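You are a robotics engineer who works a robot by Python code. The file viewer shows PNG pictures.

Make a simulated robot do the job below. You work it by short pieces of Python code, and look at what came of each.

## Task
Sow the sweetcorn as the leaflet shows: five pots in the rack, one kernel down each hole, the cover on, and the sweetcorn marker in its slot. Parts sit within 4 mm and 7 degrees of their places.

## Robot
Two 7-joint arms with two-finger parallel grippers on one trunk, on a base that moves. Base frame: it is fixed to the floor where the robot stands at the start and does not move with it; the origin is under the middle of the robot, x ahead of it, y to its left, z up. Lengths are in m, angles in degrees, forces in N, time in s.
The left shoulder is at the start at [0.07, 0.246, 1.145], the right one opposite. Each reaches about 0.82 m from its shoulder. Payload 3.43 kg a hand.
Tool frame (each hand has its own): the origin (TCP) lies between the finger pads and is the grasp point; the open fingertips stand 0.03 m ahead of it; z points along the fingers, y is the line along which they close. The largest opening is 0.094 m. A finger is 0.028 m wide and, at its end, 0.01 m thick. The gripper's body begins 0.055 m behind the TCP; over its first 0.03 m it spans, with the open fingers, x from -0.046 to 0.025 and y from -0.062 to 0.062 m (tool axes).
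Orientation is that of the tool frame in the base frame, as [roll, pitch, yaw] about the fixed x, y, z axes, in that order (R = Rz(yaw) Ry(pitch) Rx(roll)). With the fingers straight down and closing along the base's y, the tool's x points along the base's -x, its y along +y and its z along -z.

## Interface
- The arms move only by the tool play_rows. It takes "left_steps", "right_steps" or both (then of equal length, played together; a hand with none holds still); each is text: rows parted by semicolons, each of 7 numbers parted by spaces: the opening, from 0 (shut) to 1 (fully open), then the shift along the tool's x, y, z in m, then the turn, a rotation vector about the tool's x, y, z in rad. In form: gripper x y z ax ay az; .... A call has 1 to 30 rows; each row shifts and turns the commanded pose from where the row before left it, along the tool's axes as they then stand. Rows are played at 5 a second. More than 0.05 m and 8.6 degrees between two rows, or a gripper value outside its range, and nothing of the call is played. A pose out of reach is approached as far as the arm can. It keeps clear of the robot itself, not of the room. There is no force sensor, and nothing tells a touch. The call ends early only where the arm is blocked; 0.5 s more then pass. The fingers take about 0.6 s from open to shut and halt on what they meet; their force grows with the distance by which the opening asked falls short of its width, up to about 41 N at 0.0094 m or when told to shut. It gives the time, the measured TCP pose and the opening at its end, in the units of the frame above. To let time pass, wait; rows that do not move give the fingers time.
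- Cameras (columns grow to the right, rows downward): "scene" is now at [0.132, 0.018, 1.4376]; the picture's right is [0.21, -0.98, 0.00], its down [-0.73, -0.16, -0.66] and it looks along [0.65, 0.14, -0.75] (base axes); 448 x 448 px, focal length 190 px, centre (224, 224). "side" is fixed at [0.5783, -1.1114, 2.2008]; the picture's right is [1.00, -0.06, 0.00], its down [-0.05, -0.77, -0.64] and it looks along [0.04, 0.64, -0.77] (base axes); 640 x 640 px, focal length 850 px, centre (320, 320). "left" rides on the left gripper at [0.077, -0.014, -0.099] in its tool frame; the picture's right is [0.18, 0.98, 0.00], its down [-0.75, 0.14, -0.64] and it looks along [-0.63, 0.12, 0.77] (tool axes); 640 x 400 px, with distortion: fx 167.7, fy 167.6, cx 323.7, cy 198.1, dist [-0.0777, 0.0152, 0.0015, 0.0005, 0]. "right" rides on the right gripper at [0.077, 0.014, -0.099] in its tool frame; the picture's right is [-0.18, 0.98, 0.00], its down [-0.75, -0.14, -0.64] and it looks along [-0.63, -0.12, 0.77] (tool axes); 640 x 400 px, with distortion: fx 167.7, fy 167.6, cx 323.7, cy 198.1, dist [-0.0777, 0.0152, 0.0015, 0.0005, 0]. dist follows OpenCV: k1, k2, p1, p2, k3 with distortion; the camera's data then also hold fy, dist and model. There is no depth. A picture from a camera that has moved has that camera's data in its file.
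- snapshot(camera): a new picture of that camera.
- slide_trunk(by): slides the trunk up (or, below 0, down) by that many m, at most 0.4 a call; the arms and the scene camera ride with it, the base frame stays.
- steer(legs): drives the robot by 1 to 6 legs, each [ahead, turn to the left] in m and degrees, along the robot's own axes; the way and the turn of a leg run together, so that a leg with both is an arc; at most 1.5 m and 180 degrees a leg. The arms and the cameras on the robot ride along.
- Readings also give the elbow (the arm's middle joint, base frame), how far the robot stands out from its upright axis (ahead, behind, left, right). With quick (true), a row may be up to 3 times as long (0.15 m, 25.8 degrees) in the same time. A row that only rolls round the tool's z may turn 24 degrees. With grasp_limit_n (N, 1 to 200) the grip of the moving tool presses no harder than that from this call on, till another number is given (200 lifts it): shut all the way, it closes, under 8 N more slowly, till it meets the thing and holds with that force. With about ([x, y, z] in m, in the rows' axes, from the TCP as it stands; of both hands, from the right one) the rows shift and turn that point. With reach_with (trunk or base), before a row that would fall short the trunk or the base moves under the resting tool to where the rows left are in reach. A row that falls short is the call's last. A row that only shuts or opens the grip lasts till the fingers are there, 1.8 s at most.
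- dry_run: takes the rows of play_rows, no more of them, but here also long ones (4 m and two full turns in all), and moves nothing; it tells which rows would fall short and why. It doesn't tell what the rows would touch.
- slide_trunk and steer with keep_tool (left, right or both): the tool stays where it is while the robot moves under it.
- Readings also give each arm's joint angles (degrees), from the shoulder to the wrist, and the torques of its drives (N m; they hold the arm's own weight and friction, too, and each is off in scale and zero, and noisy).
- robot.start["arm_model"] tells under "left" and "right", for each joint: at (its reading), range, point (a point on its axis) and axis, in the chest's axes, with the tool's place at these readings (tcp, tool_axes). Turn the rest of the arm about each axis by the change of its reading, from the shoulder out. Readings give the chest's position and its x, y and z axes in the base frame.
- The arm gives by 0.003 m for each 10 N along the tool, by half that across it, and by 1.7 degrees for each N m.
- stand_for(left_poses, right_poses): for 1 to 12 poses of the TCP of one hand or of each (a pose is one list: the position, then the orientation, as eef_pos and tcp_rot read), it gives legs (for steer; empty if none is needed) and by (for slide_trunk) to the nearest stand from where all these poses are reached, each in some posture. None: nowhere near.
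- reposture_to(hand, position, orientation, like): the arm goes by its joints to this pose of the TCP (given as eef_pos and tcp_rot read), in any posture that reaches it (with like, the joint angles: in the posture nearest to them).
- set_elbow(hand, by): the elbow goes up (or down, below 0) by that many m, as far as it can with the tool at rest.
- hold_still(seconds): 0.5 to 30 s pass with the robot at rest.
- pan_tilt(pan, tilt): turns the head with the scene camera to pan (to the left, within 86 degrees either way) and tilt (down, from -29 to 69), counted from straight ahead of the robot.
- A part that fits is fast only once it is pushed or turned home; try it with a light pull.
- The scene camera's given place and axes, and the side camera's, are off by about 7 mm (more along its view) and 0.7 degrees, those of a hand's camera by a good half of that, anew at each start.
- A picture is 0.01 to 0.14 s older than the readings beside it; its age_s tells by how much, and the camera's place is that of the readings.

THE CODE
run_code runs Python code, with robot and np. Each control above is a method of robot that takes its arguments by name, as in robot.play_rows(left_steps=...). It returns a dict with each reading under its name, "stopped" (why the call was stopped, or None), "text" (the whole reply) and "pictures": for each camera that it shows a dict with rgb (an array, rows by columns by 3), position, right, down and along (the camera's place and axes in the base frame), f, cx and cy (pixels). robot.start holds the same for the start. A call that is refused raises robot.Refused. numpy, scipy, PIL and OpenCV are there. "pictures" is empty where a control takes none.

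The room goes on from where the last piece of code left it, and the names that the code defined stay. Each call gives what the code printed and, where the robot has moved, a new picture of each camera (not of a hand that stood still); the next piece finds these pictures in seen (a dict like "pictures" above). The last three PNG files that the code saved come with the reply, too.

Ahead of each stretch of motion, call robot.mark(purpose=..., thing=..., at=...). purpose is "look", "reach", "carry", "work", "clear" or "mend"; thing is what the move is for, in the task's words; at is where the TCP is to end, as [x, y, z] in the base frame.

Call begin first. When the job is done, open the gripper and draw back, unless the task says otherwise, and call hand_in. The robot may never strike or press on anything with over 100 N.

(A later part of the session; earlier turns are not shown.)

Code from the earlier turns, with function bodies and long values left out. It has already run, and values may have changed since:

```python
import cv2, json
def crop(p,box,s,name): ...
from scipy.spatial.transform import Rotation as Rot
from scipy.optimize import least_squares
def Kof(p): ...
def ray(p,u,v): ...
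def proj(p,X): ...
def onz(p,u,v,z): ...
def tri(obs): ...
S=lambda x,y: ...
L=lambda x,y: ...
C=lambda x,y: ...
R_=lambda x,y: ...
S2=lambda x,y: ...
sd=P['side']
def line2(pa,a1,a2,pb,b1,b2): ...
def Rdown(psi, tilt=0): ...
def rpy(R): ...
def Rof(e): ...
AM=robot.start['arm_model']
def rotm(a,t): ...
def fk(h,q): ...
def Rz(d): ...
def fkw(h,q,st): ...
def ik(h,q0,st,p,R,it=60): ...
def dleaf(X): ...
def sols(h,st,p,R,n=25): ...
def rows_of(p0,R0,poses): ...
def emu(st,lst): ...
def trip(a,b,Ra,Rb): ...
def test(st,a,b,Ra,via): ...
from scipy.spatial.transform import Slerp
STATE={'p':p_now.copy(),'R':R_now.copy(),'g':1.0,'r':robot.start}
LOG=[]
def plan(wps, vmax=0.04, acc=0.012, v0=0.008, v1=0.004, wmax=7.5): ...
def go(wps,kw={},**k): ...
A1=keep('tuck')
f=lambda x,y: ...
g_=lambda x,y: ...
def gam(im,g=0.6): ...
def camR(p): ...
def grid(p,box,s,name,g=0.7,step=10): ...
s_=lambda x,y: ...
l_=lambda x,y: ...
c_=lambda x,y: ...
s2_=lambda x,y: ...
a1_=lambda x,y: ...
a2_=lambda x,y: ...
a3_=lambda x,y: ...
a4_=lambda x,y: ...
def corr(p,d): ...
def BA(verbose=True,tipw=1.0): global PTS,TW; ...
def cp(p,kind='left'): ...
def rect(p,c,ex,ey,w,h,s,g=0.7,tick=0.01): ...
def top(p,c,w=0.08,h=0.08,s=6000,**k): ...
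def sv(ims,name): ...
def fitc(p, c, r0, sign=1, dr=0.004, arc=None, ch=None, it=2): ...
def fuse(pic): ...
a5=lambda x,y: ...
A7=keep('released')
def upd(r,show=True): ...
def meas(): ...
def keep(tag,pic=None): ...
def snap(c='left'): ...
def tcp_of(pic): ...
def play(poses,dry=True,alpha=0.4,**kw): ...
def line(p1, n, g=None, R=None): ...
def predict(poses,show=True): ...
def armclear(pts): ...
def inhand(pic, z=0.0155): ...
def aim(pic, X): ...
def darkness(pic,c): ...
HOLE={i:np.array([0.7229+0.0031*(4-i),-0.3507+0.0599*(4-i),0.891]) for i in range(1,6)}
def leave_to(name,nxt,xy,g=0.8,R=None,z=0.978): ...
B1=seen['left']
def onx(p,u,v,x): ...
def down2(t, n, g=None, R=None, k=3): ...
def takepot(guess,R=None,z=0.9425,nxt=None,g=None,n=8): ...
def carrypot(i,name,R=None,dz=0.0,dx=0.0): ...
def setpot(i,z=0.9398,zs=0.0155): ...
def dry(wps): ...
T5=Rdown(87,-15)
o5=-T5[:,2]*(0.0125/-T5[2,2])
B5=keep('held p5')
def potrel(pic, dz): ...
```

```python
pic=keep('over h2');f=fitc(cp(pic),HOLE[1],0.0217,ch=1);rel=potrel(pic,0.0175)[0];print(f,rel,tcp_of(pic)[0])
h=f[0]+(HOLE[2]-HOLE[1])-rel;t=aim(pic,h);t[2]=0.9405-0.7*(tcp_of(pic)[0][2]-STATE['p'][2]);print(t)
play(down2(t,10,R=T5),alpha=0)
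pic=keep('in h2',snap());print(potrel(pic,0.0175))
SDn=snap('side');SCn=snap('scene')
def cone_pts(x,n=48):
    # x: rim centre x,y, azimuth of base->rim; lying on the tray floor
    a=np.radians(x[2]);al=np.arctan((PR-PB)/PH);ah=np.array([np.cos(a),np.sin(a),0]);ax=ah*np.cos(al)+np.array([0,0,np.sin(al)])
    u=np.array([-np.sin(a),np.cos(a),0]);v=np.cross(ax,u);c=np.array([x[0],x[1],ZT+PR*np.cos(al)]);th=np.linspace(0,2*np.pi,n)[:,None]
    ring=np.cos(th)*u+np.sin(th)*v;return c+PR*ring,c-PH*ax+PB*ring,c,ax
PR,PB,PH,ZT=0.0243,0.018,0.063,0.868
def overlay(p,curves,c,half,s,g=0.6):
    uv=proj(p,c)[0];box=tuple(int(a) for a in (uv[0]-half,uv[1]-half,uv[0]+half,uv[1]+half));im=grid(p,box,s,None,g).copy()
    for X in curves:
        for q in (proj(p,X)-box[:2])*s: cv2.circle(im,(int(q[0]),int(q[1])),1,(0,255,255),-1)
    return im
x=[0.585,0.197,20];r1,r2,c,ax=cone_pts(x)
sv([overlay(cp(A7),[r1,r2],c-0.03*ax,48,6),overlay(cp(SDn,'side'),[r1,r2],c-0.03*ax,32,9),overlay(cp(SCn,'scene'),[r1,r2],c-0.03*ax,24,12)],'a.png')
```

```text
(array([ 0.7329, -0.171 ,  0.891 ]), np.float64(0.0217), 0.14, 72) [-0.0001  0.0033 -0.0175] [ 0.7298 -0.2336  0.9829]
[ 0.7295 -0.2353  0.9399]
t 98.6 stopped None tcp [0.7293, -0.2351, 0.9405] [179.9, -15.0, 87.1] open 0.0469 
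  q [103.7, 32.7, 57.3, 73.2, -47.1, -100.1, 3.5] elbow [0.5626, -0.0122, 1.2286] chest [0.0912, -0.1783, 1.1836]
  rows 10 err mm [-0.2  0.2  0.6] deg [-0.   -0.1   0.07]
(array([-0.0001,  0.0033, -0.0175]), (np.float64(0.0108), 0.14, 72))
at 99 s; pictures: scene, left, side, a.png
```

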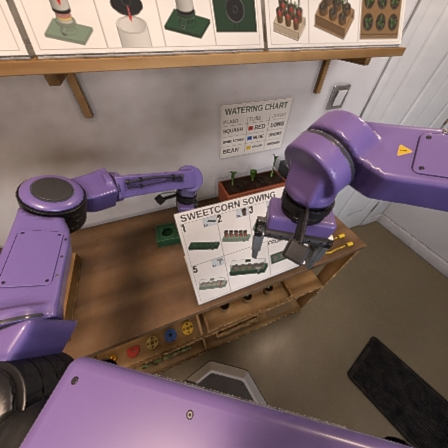

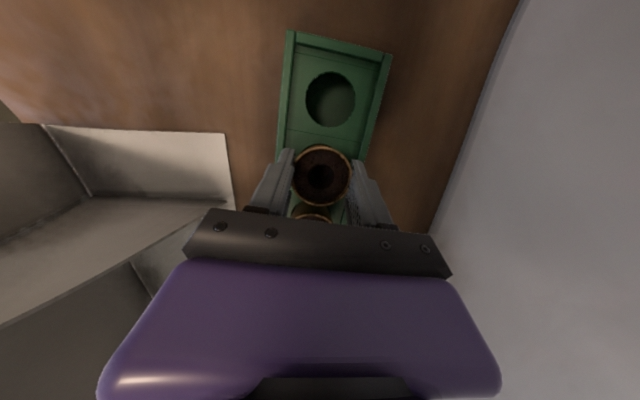

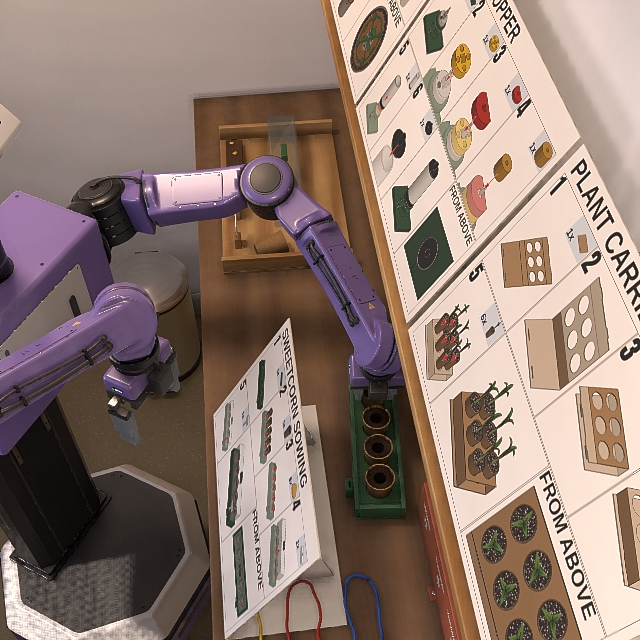

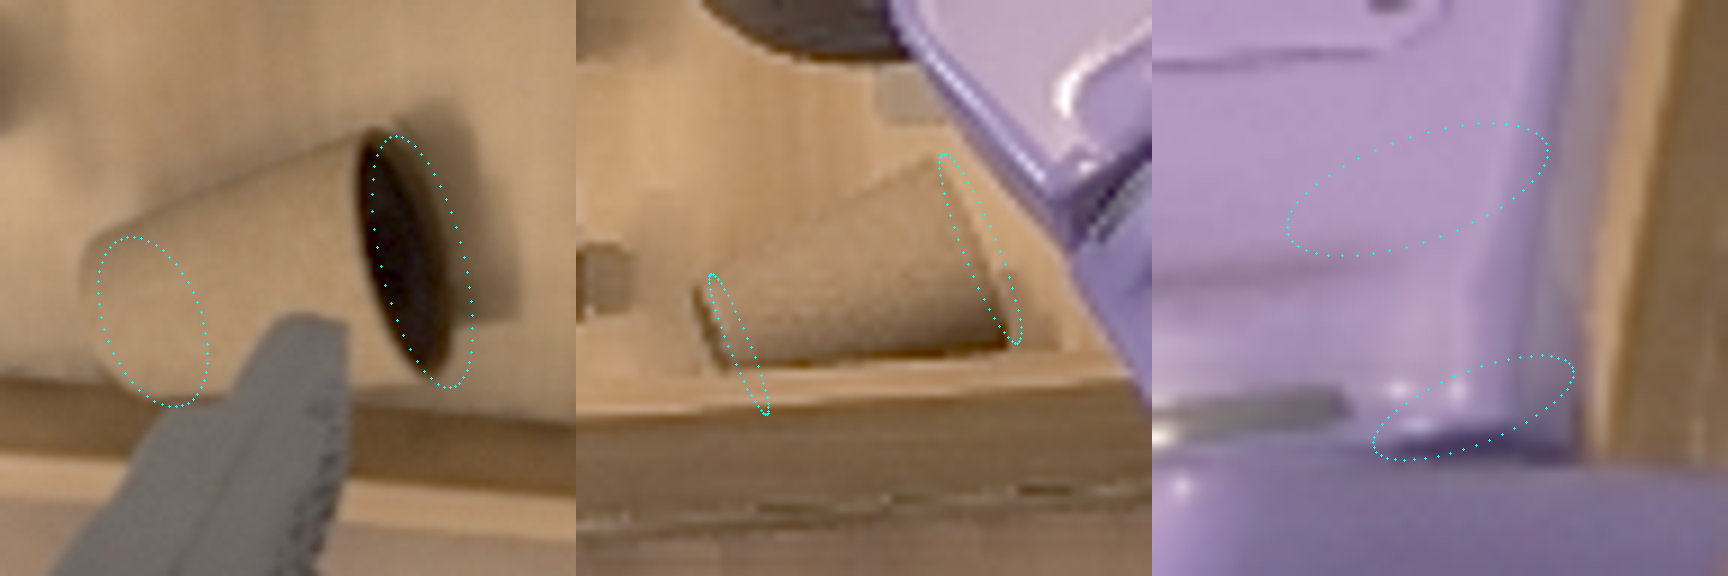

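```python
PR,PB,PH,ZT=0.0238,0.018,0.063,0.867
x=[0.5805,0.1985,21];r1,r2,c,ax=cone_pts(x);print(c,ax)
wall=np.array([[xx,0.1495+(xx-0.4485)*0.027,z] for xx in np.linspace(0.5,0.65,40) for z in (0.867,0.903)])
sv([overlay(cp(A7),[r1,r2,wall],c-0.03*ax,48,7),overlay(cp(SDn,'side'),[r1,r2,wall],c-0.03*ax,32,10.5)],'a.png')
for beta in (25,35,45):
    Rg=Rdown(201,-beta);Rp=Rdown(87,84.7-beta);G=c-0.012*ax-0.022*Rg[:,2]
    w=[([0.729,-0.235,1.02],T5),([0.70,0.0,1.04],Rdown(130,-beta*0.6)),(G+[0.02,0.008,0.07],Rg),(G,Rg),(G+[0,0,0.1],Rg),([0.68,0.05,1.04],Rdown(130,10)),([0.732,-0.16,1.0],Rp),([0.732,-0.16,0.935],Rp)]
    print(beta,G,dry(w)[:260])
    predict(plan([(p,R,0,0.03) for p,R in w[:4]]))
    predict(plan([(p,R,0,0.03) for p,R in w]))
```

```text
[0.5805 0.1985 0.8907] [0.9296 0.3569 0.0917]
25 [0.578  0.1975 0.9095] every row is in reach
predicted q [ 137.  126.   52.   99.  -30. -160.  106.] elbow [0.3196 0.2591 1.0591] least distance of arm axis to leaflet 0.112 res 0.0
predicted q [113.  69.  34.  88.  13. -50. -94.] elbow [0.5091 0.1709 1.2079] least distance of arm axis to leaflet 0.112 res 0.0001
35 [0.5811 0.1987 0.9076] every row is in reach
predicted q [ 129.  115.   48.   89.  -23. -152.   98.] elbow [0.3508 0.2689 1.1024] least distance of arm axis to leaflet 0.112 res 0.0
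predicted q [118.  69.  34.  91.  -5. -47. -78.] elbow [0.5092 0.169  1.2184] least distance of arm axis to leaflet 0.112 res 0.0001
45 [0.5839 0.1998 0.9052] every row is in reach
predicted q [ 167.   72.  -38.   79.   -3. -111.   51.] elbow [0.4493 0.2231 1.2507] least distance of arm axis to leaflet 0.112 res 0.0001
predicted q [133.  50.   9.  92.  12. -43. -86.] elbow [0.522  0.1105 1.2903] least distance of arm axis to leaflet 0.112 res 0.0001
at 99 s; pictures: scene, side, a.png
```

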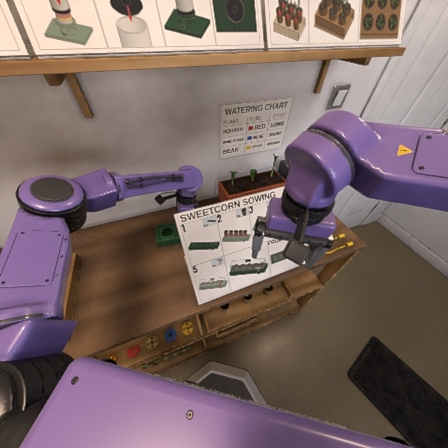

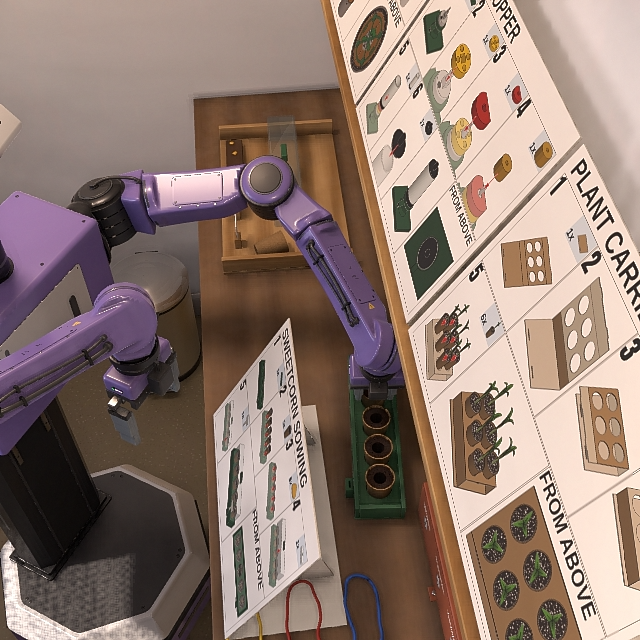

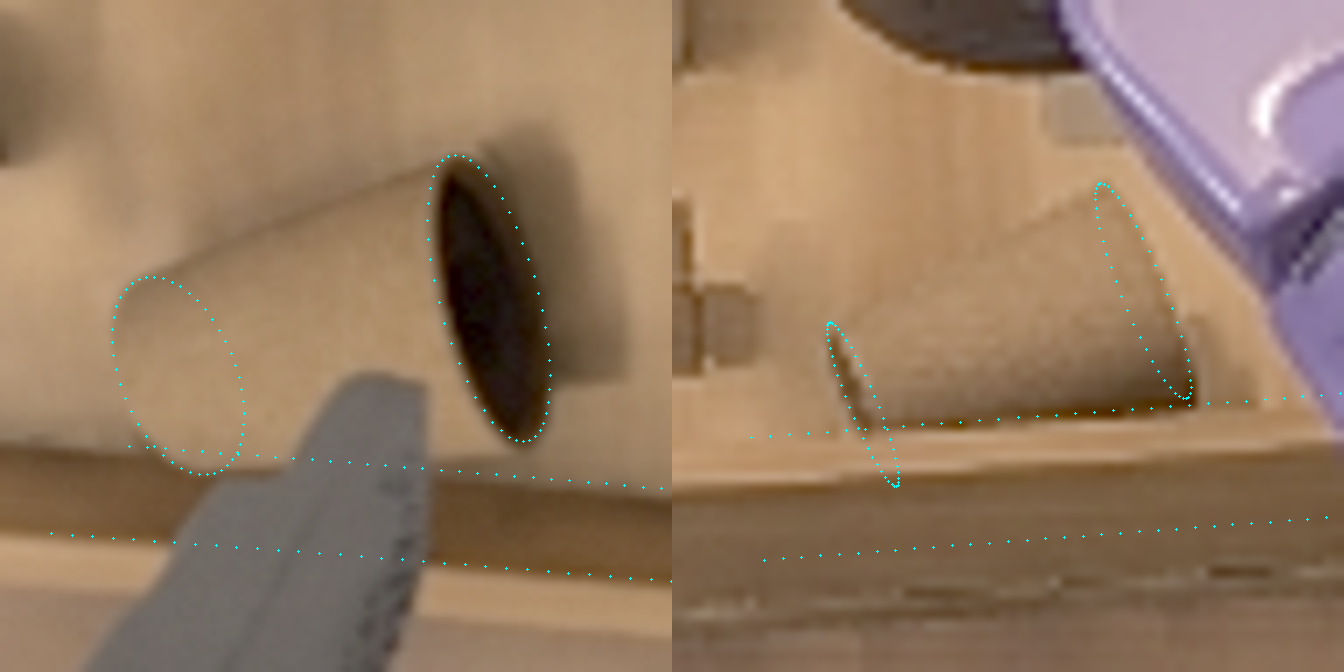

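```python
st=(0.091,-0.1785,-30.1,1.1835)
def manifold(q,p,R,n=60,step=4):
    out=[];rg=np.array(AM['left']['range'])
    for sgn in (1,-1):
        qq=q.copy();prev=None;br=[]
        for i in range(n):
            a,A,pts,ax=fkw('left',qq,st);J=np.r_[np.cross(ax,a-pts).T,0.3*ax.T];nv=np.linalg.svd(J)[2][-1]
            nv=nv*(sgn*np.sign(nv[2]) if prev is None else np.sign(nv@prev));prev=nv
            q2,e=ik('left',qq+step*nv,st,p,R)
            if e>5e-4 or np.abs(q2-qq).max()<0.3*step*np.abs(nv).max():break
            qq=q2;dq=np.degrees(np.linalg.pinv(J)@np.r_[0,0,-0.01,0,0,0]);br.append((qq.copy(),pts[3],np.linalg.svd(J)[1][-1],np.abs(dq).max()))
        out=br[::-1]+out if sgn==-1 else out+br
    return out
for beta in (35,45):
    Rg=Rdown(201,-beta);G=c-0.019*Rg[:,2]
    q,e=ik('left',[160,70,-20,85,-5,-110,55],st,G,Rg);print(beta,np.round(q),e)
    for m in manifold(q,G,Rg)[::4]: print('  ',np.round(m[0]),m[1],round(m[2],3),round(m[3],1))
```

```text
35 [168.  63. -44.  86.  -6. -93.  40.] 0.00017311624719211645
   [165.  62. -43.  86.  -5. -92.  39.] [0.4474 0.2088 1.2891] 0.084 1.5
   [156.  56. -42.  86.   3. -88.  31.] [0.4652 0.1848 1.3026] 0.087 1.4
   [147.  51. -42.  86.  12. -85.  24.] [0.4838 0.157  1.3111] 0.091 1.5
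   [139.  45. -44.  86.  23. -84.  16.] [0.5019 0.1269 1.3137] 0.095 1.5
   [132.  40. -46.  86.  33. -85.   9.] [0.5187 0.0961 1.3098] 0.097 1.5
   [125.  34. -49.  86.  44. -87.   3.] [0.5335 0.0656 1.2998] 0.099 1.5
   [118.  29. -53.  86.  56. -90.  -2.] [0.5457 0.0364 1.2838] 0.1 1.4
   [110.  25. -57.  86.  67. -95.  -6.] [0.5549 0.0099 1.2625] 0.102 1.3
   [ 103.   21.  -61.   86.   79. -101.   -8.] [ 0.5607 -0.013   1.2371] 0.104 1.3
   [  96.   18.  -66.   86.   90. -108.   -9.] [ 0.5632 -0.0314  1.209 ] 0.107 1.2
   [  90.   15.  -70.   86.  101. -116.   -8.] [ 0.5626 -0.0449  1.1799] 0.11 1.1
   [  83.   13.  -75.   86.  112. -124.   -6.] [ 0.5593 -0.0536  1.1512] 0.113 1.1
   [  77.   12.  -79.   86.  123. -132.   -2.] [ 0.554  -0.0581  1.1245] 0.116 1.1
   [  72.   11.  -83.   86.  134. -140.    2.] [ 0.5477 -0.0591  1.1007] 0.119 1.1
   [  68.   11.  -87.   86.  145. -148.    8.] [ 0.541  -0.0577  1.0805] 0.121 1.1
45 [ 163.   73.  -34.   76.   -2. -113.   52.] 2.5769566798518544e-05
   [ 168.   75.  -35.   76.   -4. -115.   54.] [0.4504 0.225  1.239 ] 0.057 1.9
   [ 155.   69.  -32.   76.    2. -110.   47.] [0.4614 0.2125 1.251 ] 0.059 2.0
   [ 146.   63.  -32.   76.   10. -105.   39.] [0.4787 0.1904 1.2655] 0.066 2.0
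   [ 138.   56.  -34.   76.   18. -102.   31.] [0.497  0.1638 1.2752] 0.074 2.0
   [ 131.   50.  -37.   76.   28. -101.   24.] [0.5147 0.1345 1.2784] 0.079 1.9
   [ 124.   44.  -41.   76.   39. -101.   17.] [0.5306 0.1044 1.2748] 0.083 1.8
   [ 117.   38.  -45.   76.   50. -103.   12.] [0.5441 0.0748 1.2647] 0.085 1.7
   [ 110.   33.  -50.   76.   61. -107.    7.] [0.5545 0.0473 1.2488] 0.087 1.6
   [ 103.   29.  -55.   76.   73. -111.    4.] [0.5616 0.023  1.2282] 0.089 1.5
   [  97.   25.  -60.   76.   84. -117.    3.] [0.5652 0.0029 1.2043] 0.091 1.4
   [  90.   22.  -65.   76.   96. -124.    3.] [ 0.5657 -0.0126  1.1789] 0.093 1.3
   [  84.   19.  -70.   76.  108. -131.    4.] [ 0.5635 -0.0234  1.1536] 0.095 1.2
   [  79.   18.  -74.   76.  119. -139.    7.] [ 0.5595 -0.0299  1.1298] 0.097 1.2
   [  74.   17.  -79.   76.  131. -147.   12.] [ 0.5543 -0.0329  1.1088] 0.1 1.2
   [  70.   16.  -82.   76.  142. -155.   18.] [ 0.549  -0.0336  1.0914] 0.102 1.2
   [  67.   16.  -84.   76.  151. -162.   23.] [ 0.5443 -0.0329  1.0782] 0.104 1.3
at 99 s; pictures: none, as the robot has not moved
```

```python
beta=38;Rg=Rdown(201,-beta);G=c-0.019*Rg[:,2]
qg,e=ik('left',[135,45,-42,84,25,-88,16],st,G,Rg);print(np.round(qg),e)
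Hv=G+[0.012,0.008,0.075]
qh,e=ik('left',qg,st,Hv,Rg);print(np.round(qh),e,fkw('left',qh,st)[2][3])
qa,_=predict(plan([([0.729,-0.235,1.02],T5,0.7,0.04),([0.715,-0.10,1.04],Rdown(95,-15),0.7)]))
for u in np.linspace(0,1,11):
    q=qa+(qh-qa)*u;a,A,pts,ax=fkw('left',q,st);print(round(u,1),'tip',a+0.03*A[:,2],'wrist',pts[5],'elbow',pts[3],'cam',a+A@[0.09,-0.014,-0.105])
```

```text
[135.  45. -42.  83.  26. -89.  17.] 9.62343936007507e-05
[ 144.   40.  -49.   83.   30. -100.   21.] 0.0001964977219606828 [0.4955 0.106  1.3407]
predicted q [ 125.   57.   51.   94.  -40. -115.   13.] elbow [0.5252 0.1212 1.2694] least distance of arm axis to leaflet 0.112 res 0.0001
0.0 tip [ 0.7142 -0.0936  1.0109] wrist [ 0.7191 -0.1503  1.2234] elbow [0.5255 0.1202 1.2693] cam [ 0.6958 -0.043   1.1645]
0.1 tip [ 0.6897 -0.0699  0.9779] wrist [ 0.7298 -0.135   1.1842] elbow [0.5258 0.1162 1.2738] cam [ 0.6877 -0.0285  1.1354]
0.2 tip [ 0.6661 -0.0429  0.9533] wrist [ 0.7389 -0.1116  1.1492] elbow [0.5255 0.1129 1.2788] cam [ 0.6779 -0.0094  1.1122]
0.3 tip [ 0.6444 -0.0141  0.9361] wrist [ 0.7461 -0.0806  1.1195] elbow [0.5244 0.1103 1.2844] cam [0.6674 0.0128 1.0951]
0.4 tip [0.6255 0.0152 0.9255] wrist [ 0.7512 -0.0428  1.0965] elbow [0.5227 0.1085 1.2905] cam [0.6566 0.0371 1.0839]
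0.5 tip [0.6101 0.0447 0.9205] wrist [0.7539 0.0006 1.081 ] elbow [0.5202 0.1072 1.2973] cam [0.646  0.0627 1.0783]
0.6 tip [0.5984 0.0742 0.92  ] wrist [0.7537 0.0484 1.0737] elbow [0.517  0.1064 1.3047] cam [0.636  0.0888 1.0778]
0.7 tip [0.5906 0.1042 0.9234] wrist [0.75  0.099 1.075] elbow [0.513  0.106  1.3128] cam [0.6266 0.1152 1.0819]
0.8 tip [0.5864 0.1353 0.9306] wrist [0.7422 0.151  1.0851] elbow [0.5081 0.1059 1.3215] cam [0.6181 0.1417 1.0902]
0.9 tip [0.5852 0.1684 0.9416] wrist [0.7298 0.2028 1.1038] elbow [0.5023 0.1059 1.3309] cam [0.6101 0.1684 1.1025]
1.0 tip [0.586 0.204 0.957] wrist [0.7124 0.2526 1.1304] elbow [0.4955 0.106  1.3407] cam [0.6024 0.1953 1.1188]
at 99 s; pictures: none, as the robot has not moved
```

```python
Rm=Rdown(100,-15);pm=np.array([0.715,-0.10,1.04])
qa,_=predict(plan([([0.729,-0.235,1.02],T5,0.7,0.04),(pm,Rm,0.7)]))
mf=manifold(qa,pm,Rm);qt=max(mf,key=lambda m:m[1][2]);print('top',np.round(qt[0]),qt[1])
q=qt[0];sl=Slerp([0,1],Rot.from_matrix([Rm,Rg]))
for u in np.linspace(0,1,21):
    q,e=ik('left',q,st,pm+(Hv+[0,0,0.02]-pm)*u,sl(u).as_matrix())
    if round(u*20)%4==0: print(np.round(q),fkw('left',q,st)[2][[3,5]].ravel(),round(e,4))
assert abs(q[5])<135
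robot.mark(purpose='clear',thing='fifth pot',at=[0.715,-0.10,1.04])
play([(0.72,STATE['p'],STATE['R'])],alpha=0)
pic=keep('released',snap());print(potrel(pic,0.0175))
play(plan([([STATE['p'][0],STATE['p'][1],1.02],T5,0.7,0.045),(pm,Rm,0.66)],vmax=0.035,acc=0.007,v0=0.004))
robot.mark(purpose='mend',thing='tipped pot (elbow up for the leaning grasp)',at=[float(a) for a in G])
r=robot.set_elbow(hand='left',by=0.13);upd(r)
```

```text
predicted q [ 125.   56.   50.   93.  -39. -115.   17.] elbow [0.5256 0.1185 1.2717] least distance of arm axis to leaflet 0.112 res 0.0001
top [145.   4. -12.  93.   8. -70. -36.] [ 0.4541 -0.0622  1.4045]
[145.   4. -12.  93.   8. -70. -36.] [ 0.4515 -0.0703  1.4042  0.7235 -0.1484  1.2235] 0.0
[145.   7. -19.  95.  14. -77. -25.] [ 0.4584 -0.0556  1.4027  0.7327 -0.086   1.2115] 0.0
[144.  11. -28.  95.  20. -83. -15.] [ 0.4703 -0.0347  1.3966  0.7396 -0.0127  1.1973] 0.0
[143.  17. -37.  94.  26. -89.  -6.] [ 0.4846 -0.0066  1.3854  0.7402  0.0701  1.1817] 0.0
[141.  24. -46.  90.  33. -96.   4.] [0.4979 0.0294 1.3683 0.7318 0.1596 1.1658] 0.0
[ 139.   33.  -54.   83.   41. -104.   16.] [0.5057 0.0734 1.3449 0.7126 0.2526 1.1504] 0.0
t 99.1 stopped None tcp [0.7299, -0.235, 0.9401] [179.9, -15.0, 87.1] open 0.068 
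  q [103.8, 32.8, 57.2, 73.4, -47.1, -100.0, 3.6] elbow [0.5629, -0.0098, 1.23] chest [0.091, -0.1783, 1.1836]
  rows 1 err mm [0.4 0.3 0.2] deg [-0.   -0.1   0.07]
(array([ 0.0007,  0.0036, -0.0175]), (np.float64(0.0107), 0.14, 72))
t 102.3 stopped None tcp [0.7151, -0.0997, 1.0398] [-180.0, -15.0, 100.0] open 0.0632 
  q [125.7, 56.4, 49.5, 92.8, -38.6, -115.1, 16.5] elbow [0.5254, 0.1159, 1.2733] chest [0.0911, -0.1782, 1.1836]
  rows 12 err mm [ 0.1  0.3 -0.2] deg [-0.  0. -0.]
t 104.6 stopped None tcp [0.7147, -0.099, 1.0413] [179.9, -14.7, 99.8] open 0.0641 
  q [147.2, 20.2, 0.8, 93.2, -12.0, -76.6, -19.9] elbow [0.4733, -0.0003, 1.3956] chest [0.091, -0.1785, 1.1835]
at 105 s; pictures: scene, left, side
```

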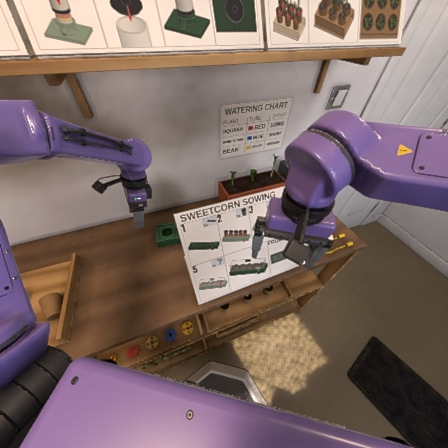

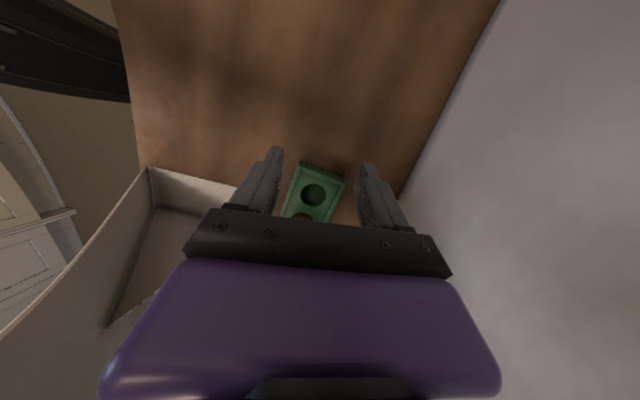

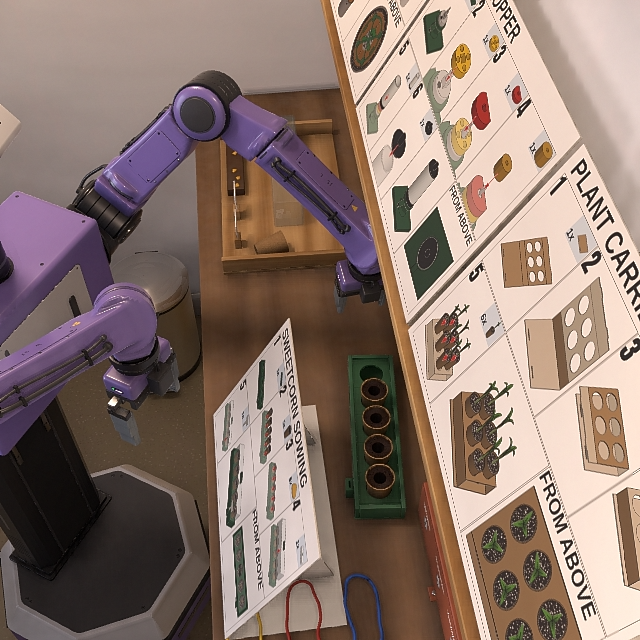

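```python
PH3=[p for t,p,s in LOG if t=='hover pot'];print([p['position'] for p in PH3])
grid(B1,(190,110,290,210),9,'a.png',0.7);grid(A7,(230,0,370,90),8,'b.png',0.7);grid(PH3[2],(150,40,300,130),8,'c.png',0.7)
```

```text
[array([0.6726, 0.4223, 1.0786]), array([0.661 , 0.5019, 1.0779]), array([0.6728, 0.5451, 1.0966])]
at 105 s; pictures: a.png, b.png, c.png
```

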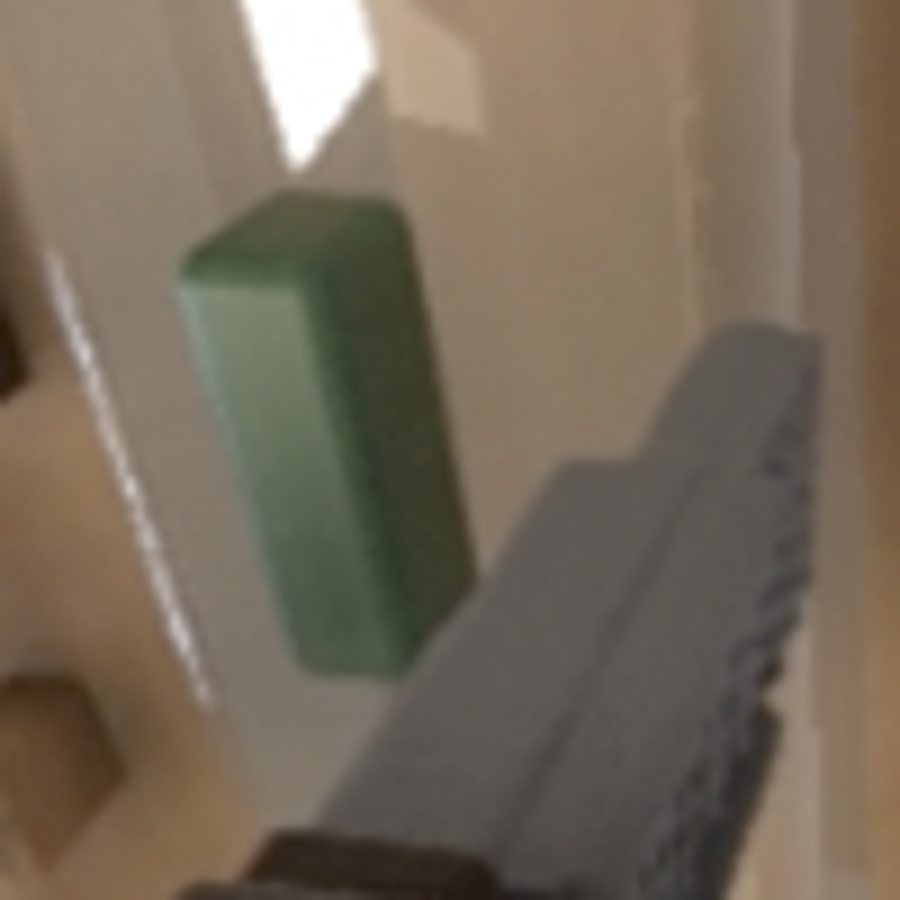

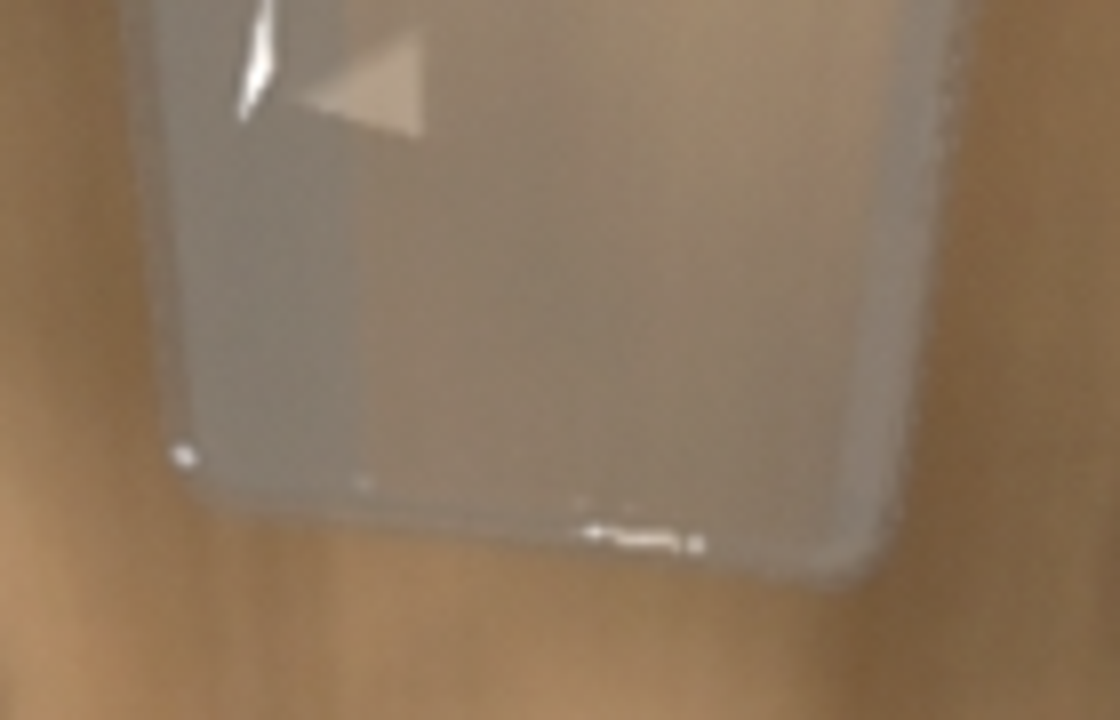

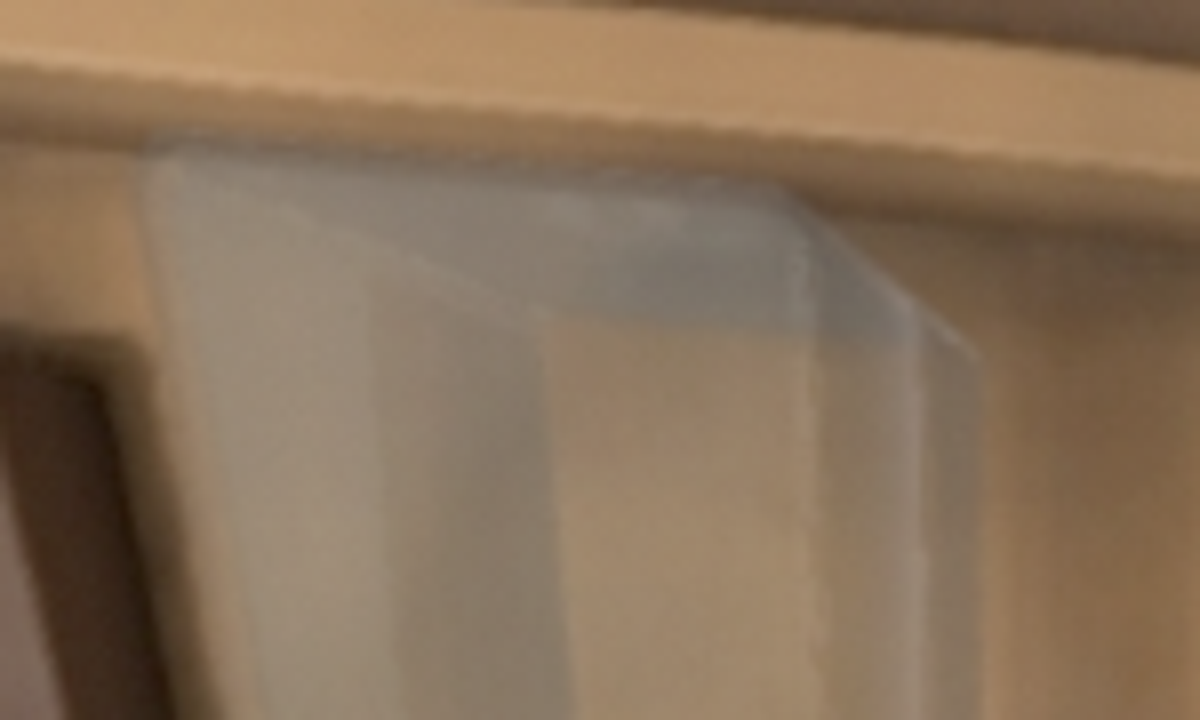

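```python
def cov_pt(x,kind,sx,sy,up):
    cx,cy,yaw,L_,W,zt,tl,tw,tz=x;Rr=Rz(yaw)
    l=[sx*W/2,sy*L_/2,zt if up else 0.867] if kind=='c' else [sx*tw/2,sy*tl/2,tz if up else zt]
    return Rr@np.array(l)+[cx,cy,0]
b1=lambda x,y:(cp(B1),190+x/9,110+y/9);a1=lambda x,y:(cp(A1),290+x/6,10+y/6);a7=lambda x,y:(cp(A7),230+x/8,y/8);p3=lambda x,y:(cp(PH3[2]),150+x/8,40+y/8);ss=lambda x,y:(cp(sd,'side'),200+x/6,100+y/6)
CO=[(('t',-1,1,1),b1(175,275)),(('t',1,1,1),b1(308,283)),(('t',-1,-1,1),b1(300,678)),(('t',1,-1,1),b1(403,683)),(('t',1,1,0),b1(402,197)),(('t',-1,1,0),b1(285,186)),(('t',1,-1,0),b1(480,582)),
(('t',1,-1,1),a1(862,887)),(('t',1,1,1),a1(974,797)),(('t',-1,-1,0),a1(823,845)),(('t',-1,1,0),a1(932,755)),
(('c',-1,-1,1),a7(168,505)),(('c',1,-1,1),a7(890,595)),(('c',-1,1,1),p3(135,135)),(('c',1,1,1),p3(800,195)),(('c',1,1,0),p3(982,355)),
(('c',-1,1,1),ss(402,95)),(('c',1,1,1),ss(567,90)),(('c',-1,-1,0),ss(450,760)),(('t',-1,1,1),ss(484,264)),(('t',1,1,1),ss(516,263)),(('t',-1,-1,0),ss(492,372)),(('t',1,-1,0),ss(527,370))]
s=least_squares(lambda x:np.ravel([proj(p,cov_pt(x,*k))[0]-(u,v) for k,(p,u,v) in CO]),[0.593,0.42,1,0.3,0.064,0.94,0.045,0.012,0.957],loss='soft_l1',f_scale=0.7)
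COV=s.x;print(COV);print(np.round(s.fun.reshape(-1,2),1).tolist())
def hand_pts(p,R,op):
    B=[((-.014,.014),(op/2,op/2+.009),(0.003,.03)),((-.014,.014),(-op/2-.009,-op/2),(0.003,.03)),((-.014,.014),(op/2,op/2+.0135),(-.055,.003)),((-.014,.014),(-op/2-.0135,-op/2),(-.055,.003)),((-.025,.025),(-.05,.05),(-.11,-.055)),((-.046,-.025),(-.017,.017),(-.115,-.07)),((.065,.1),(-.03,.005),(-.13,-.09))]
    X=[np.stack(np.meshgrid(*[np.linspace(a,b,9) for a,b in bx]),-1).reshape(-1,3) for bx in B];return np.vstack(X)@R.T+p
def dbox(X,c,yaw,half):
    l=np.abs((X-c)@Rz(yaw))-half;return (np.linalg.norm(np.maximum(l,0),axis=1)+np.minimum(l.max(1),0)).min()
def room(p,R,op):
    X=hand_pts(p,R,op)
    return dict(cover=round(dbox(X,[COV[0],COV[1],(COV[5]+.867)/2],COV[2],[COV[4]/2,COV[3]/2,(COV[5]-.867)/2]),4),wall=round(dbox(X,[0.585,0.1475,0.88],1.55,[0.137,0.005,0.023]),4),floor=round(X[:,2].min()-0.867,4))
for beta in (20,25,30,38):
    for az in (17,21):
        Rg=Rdown(180+az,-beta);G=c-0.019*Rg[:,2];print(beta,az,room(G,Rg,0.060))
```

```text
[0.5913 0.4218 0.8368 0.3057 0.065  0.9387 0.042  0.0108 0.9587]
[[0.6, -0.2], [0.1, 0.1], [0.2, 0.7], [0.7, 1.2], [0.7, 0.7], [1.0, 0.8], [0.3, 0.5], [-0.3, -0.2], [-0.2, 0.2], [-0.9, -0.4], [-1.3, 0.2], [0.2, -1.5], [-1.7, -2.2], [-1.8, -0.7], [0.6, -0.2], [-0.7, -1.6], [-0.3, 0.3], [-0.8, -0.4], [-0.7, -0.1], [-0.2, -0.2], [-0.8, -0.3], [-0.1, 0.6], [-1.2, 0.6]]
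20 17 {'cover': np.float64(0.0156), 'wall': np.float64(0.004), 'floor': np.float64(0.0086)}
20 21 {'cover': np.float64(0.0146), 'wall': np.float64(0.0037), 'floor': np.float64(0.0086)}
25 17 {'cover': np.float64(0.0112), 'wall': np.float64(0.0039), 'floor': np.float64(0.0078)}
25 21 {'cover': np.float64(0.0098), 'wall': np.float64(0.0036), 'floor': np.float64(0.0078)}
30 17 {'cover': np.float64(0.0069), 'wall': np.float64(0.0038), 'floor': np.float64(0.0072)}
30 21 {'cover': np.float64(0.0048), 'wall': np.float64(0.0035), 'floor': np.float64(0.0072)}
38 17 {'cover': np.float64(0.0046), 'wall': np.float64(0.0038), 'floor': np.float64(0.0064)}
38 21 {'cover': np.float64(0.0008), 'wall': np.float64(0.0034), 'floor': np.float64(0.0064)}
at 105 s; pictures: none, as the robot has not moved
```

```python
beta=25;Rg=Rdown(200,-beta);G=c-0.019*Rg[:,2];print(G)
robot.mark(purpose='mend',thing='tipped pot (grip it by the rim)',at=[float(a) for a in G])
ps=plan([(G+[0.008,-0.005,0.11],Rg,0.66,0.05),(G+[0,0,0.05],Rg,0.66)],vmax=0.035,acc=0.007,v0=0.004,v1=0.003)
predict(ps);print(min(room(p,R,0.062)['cover'] for g,p,R in ps))
play(ps,alpha=0.3)
```

```text
[0.588  0.2012 0.9079]
predicted q [158.  38. -52.  98.  12. -75.  16.] elbow [0.458  0.1222 1.3735] least distance of arm axis to leaflet 0.185 res 0.0
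0.0243
t 109.1 stopped None tcp [0.5862, 0.2016, 0.9572] [-179.8, -24.9, -160.0] open 0.0624 
  q [152.1, 34.8, -53.1, 98.4, 20.2, -74.1, 10.0] elbow [0.4742, 0.0959, 1.3747] chest [0.0918, -0.1776, 1.1842]
  rows 21 err mm [-1.8  0.4 -0.7] deg [-0.14 -0.16  0.08]
at 109 s; pictures: scene, left, side
```

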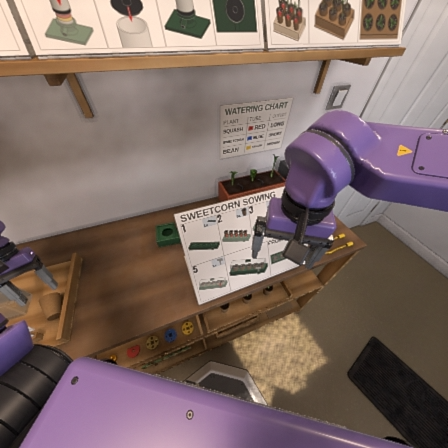

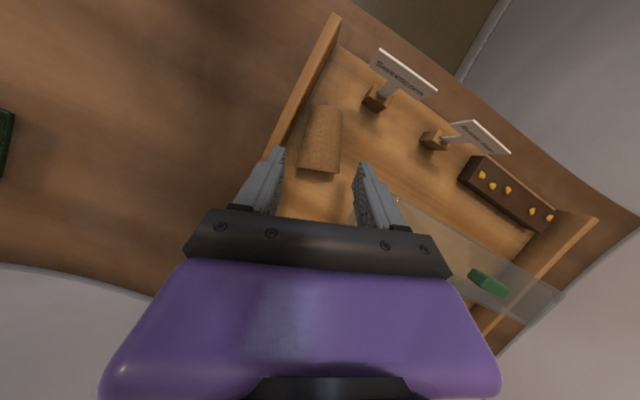

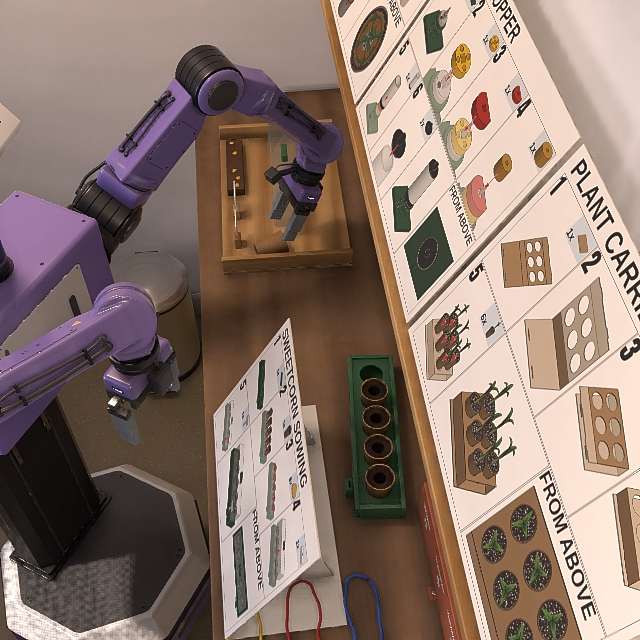

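```python
E1=keep('hover lying');print(tcp_of(E1)[0],STATE['p'])
wall=np.array([[xx,0.1495+(xx-0.4485)*0.027,z] for xx in np.linspace(0.45,0.65,60) for z in (0.867,0.903)])
sv([overlay(cp(E1),[r1,r2,wall],c-0.03*ax,56,10)],'a.png')
grid(E1,(345,30,585,250),5,'b.png',0.7)
```

```text
[0.5886 0.2039 0.9576] [0.5875 0.2014 0.9577]
at 109 s; pictures: a.png, b.png
```

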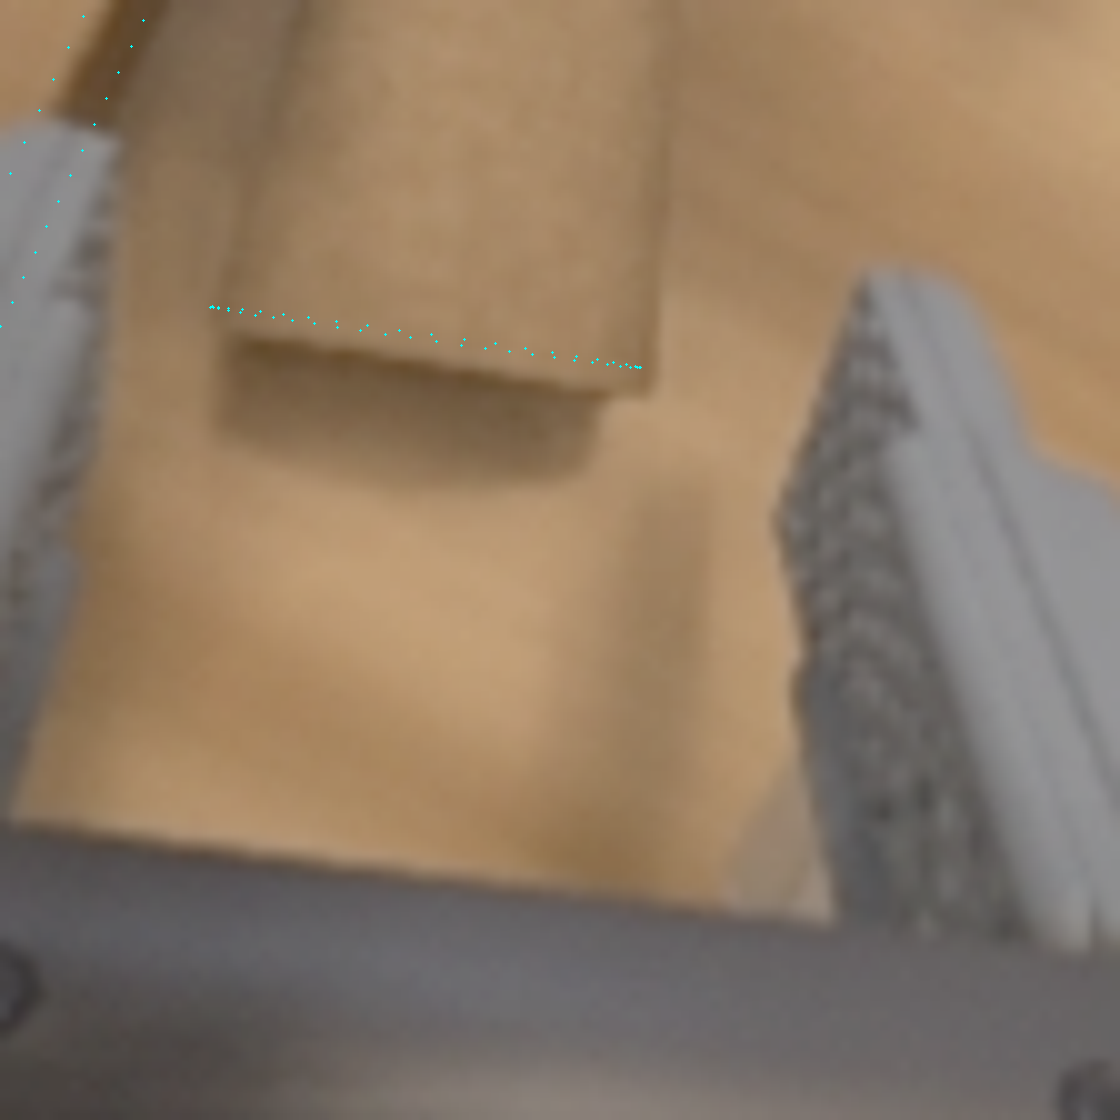

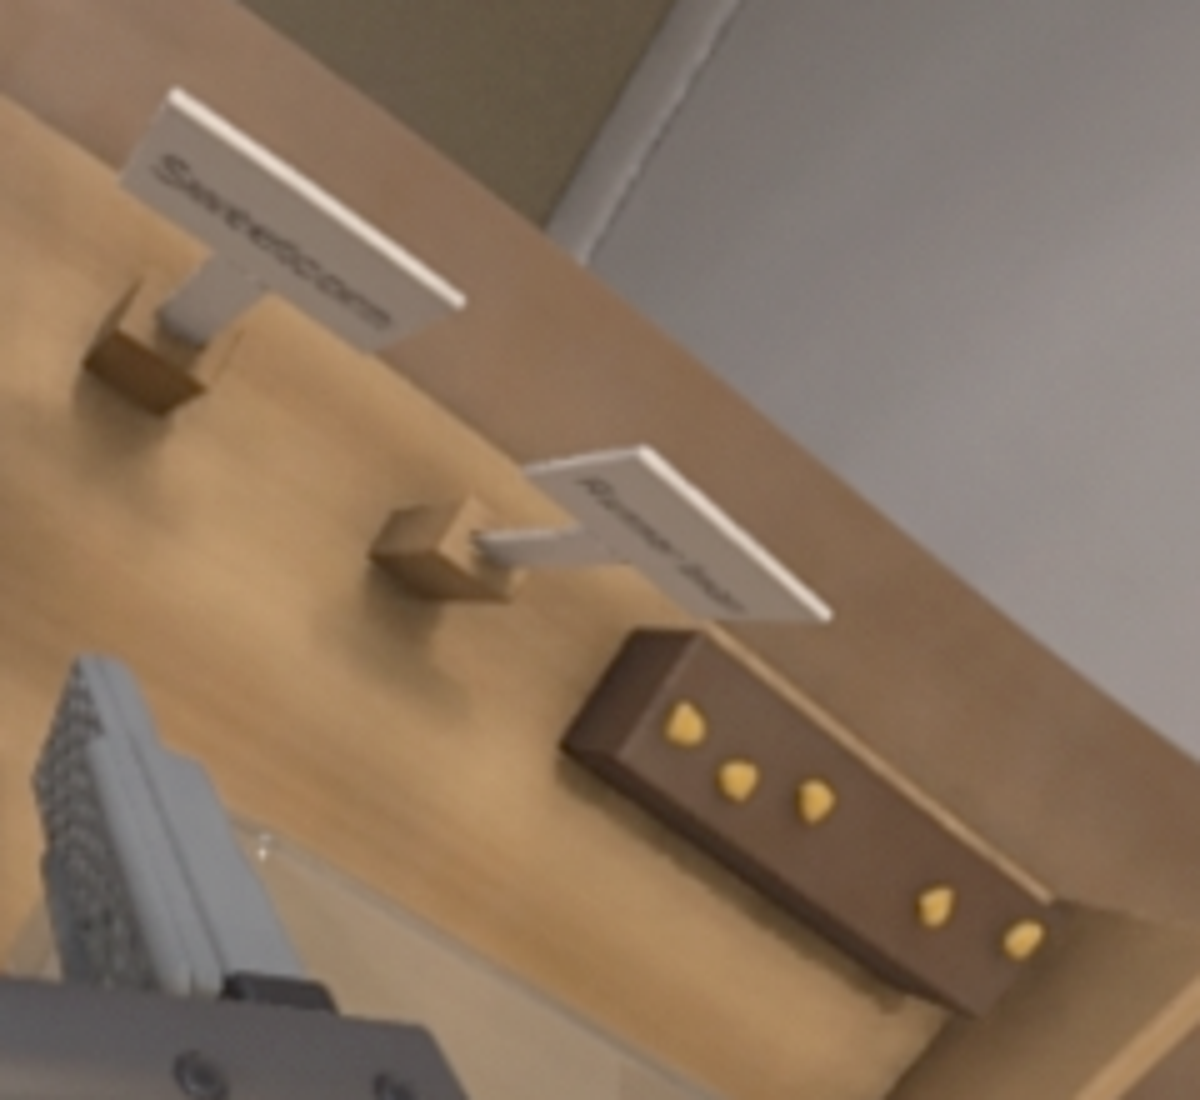

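```python
r1,r2,c,axp=cone_pts([0.5805,0.1985,21])
uv=proj(cp(E1),c)[0]+np.array([6,26])/10;c_E=onz(cp(E1),*uv,c[2]);print(c_E-c)
u_=np.array([-np.sin(np.radians(20)),np.cos(np.radians(20)),0])
t=aim(E1,c_E-0.019*Rg[:,2]+0.0012*u_);print(t,G)
play(down2(t,14,0.645,Rg,3),alpha=0)
```

```text
[0.0022 0.002  0.    ]
[0.5887 0.2018 0.9081] [0.588  0.2012 0.9079]
t 113.0 stopped None tcp [0.588, 0.2014, 0.9078] [-179.8, -25.2, -160.2] open 0.0622 
  q [145.7, 40.7, -48.6, 95.4, 18.2, -68.4, 8.6] elbow [0.4912, 0.1126, 1.3431] chest [0.0918, -0.1777, 1.1842]
  rows 14 err mm [-0.7 -0.4 -0.3] deg [-0.24  0.13 -0.12]
at 113 s; pictures: scene, left, side
```

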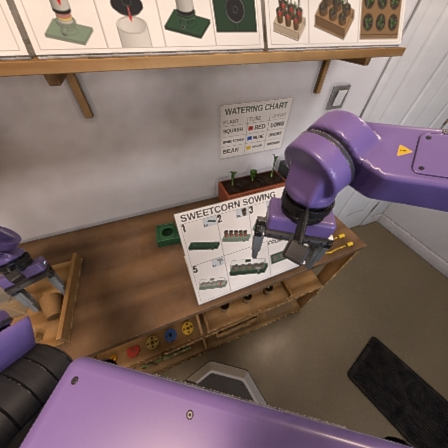

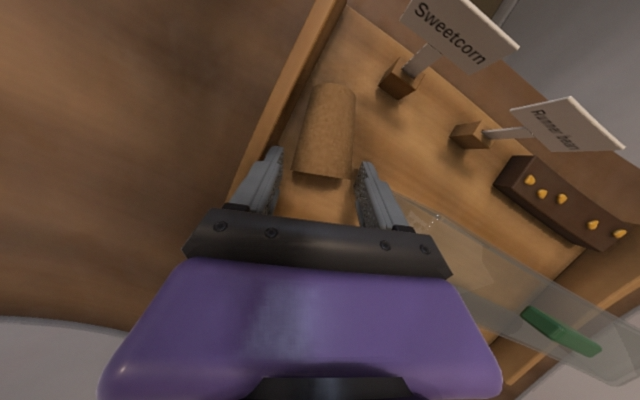

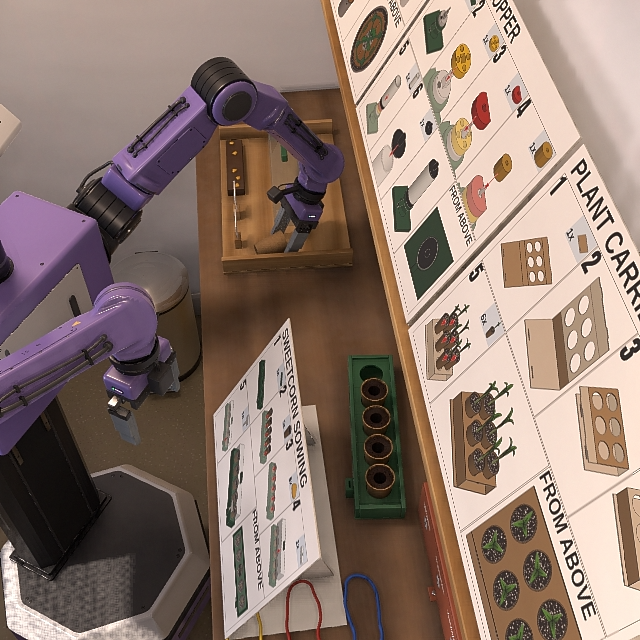

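```python
E2=keep('at lying')
play([(0.0,STATE['p'],STATE['R'])],grasp_limit_n=18,alpha=0)
E3=keep('held lying',snap())
assert 0.042<STATE['r']['left_opening']<0.051
robot.mark(purpose='mend',thing='tipped pot (lift it and turn it upright)',at=[0.732,-0.16,0.937])
p0=STATE['p']
play(plan([(p0+[0.002,0.003,0.02],Rg,0,0.01),(p0+[0.03,-0.02,0.10],Rg,0)],vmax=0.02,acc=0.005,v0=0.003),alpha=0.3)
E4=snap()
sv([grid(E3,(260,60,380,200),6,None),grid(E4,(260,60,380,200),6,None)],'a.png')
```

```text
t 114.1 stopped None tcp [0.5877, 0.2027, 0.9077] [-179.8, -25.3, -160.0] open 0.0489 
  q [145.7, 40.8, -48.7, 95.4, 18.2, -68.5, 8.6] elbow [0.4912, 0.1126, 1.3431] chest [0.0917, -0.1778, 1.1842]
  rows 1 err mm [-1.   0.9 -0.4] deg [-0.27  0.22  0.08]
t 116.3 stopped None tcp [0.6181, 0.1812, 1.0082] [-179.9, -24.9, -160.1] open 0.0489 
  q [153.3, 30.2, -50.7, 94.2, 25.0, -84.6, 16.8] elbow [0.4648, 0.0791, 1.387] chest [0.0918, -0.1778, 1.1842]
  rows 9 err mm [-0.6 -0.6  0.1] deg [-0.05 -0.12 -0.06]
at 116 s; pictures: scene, left, side, a.png
```

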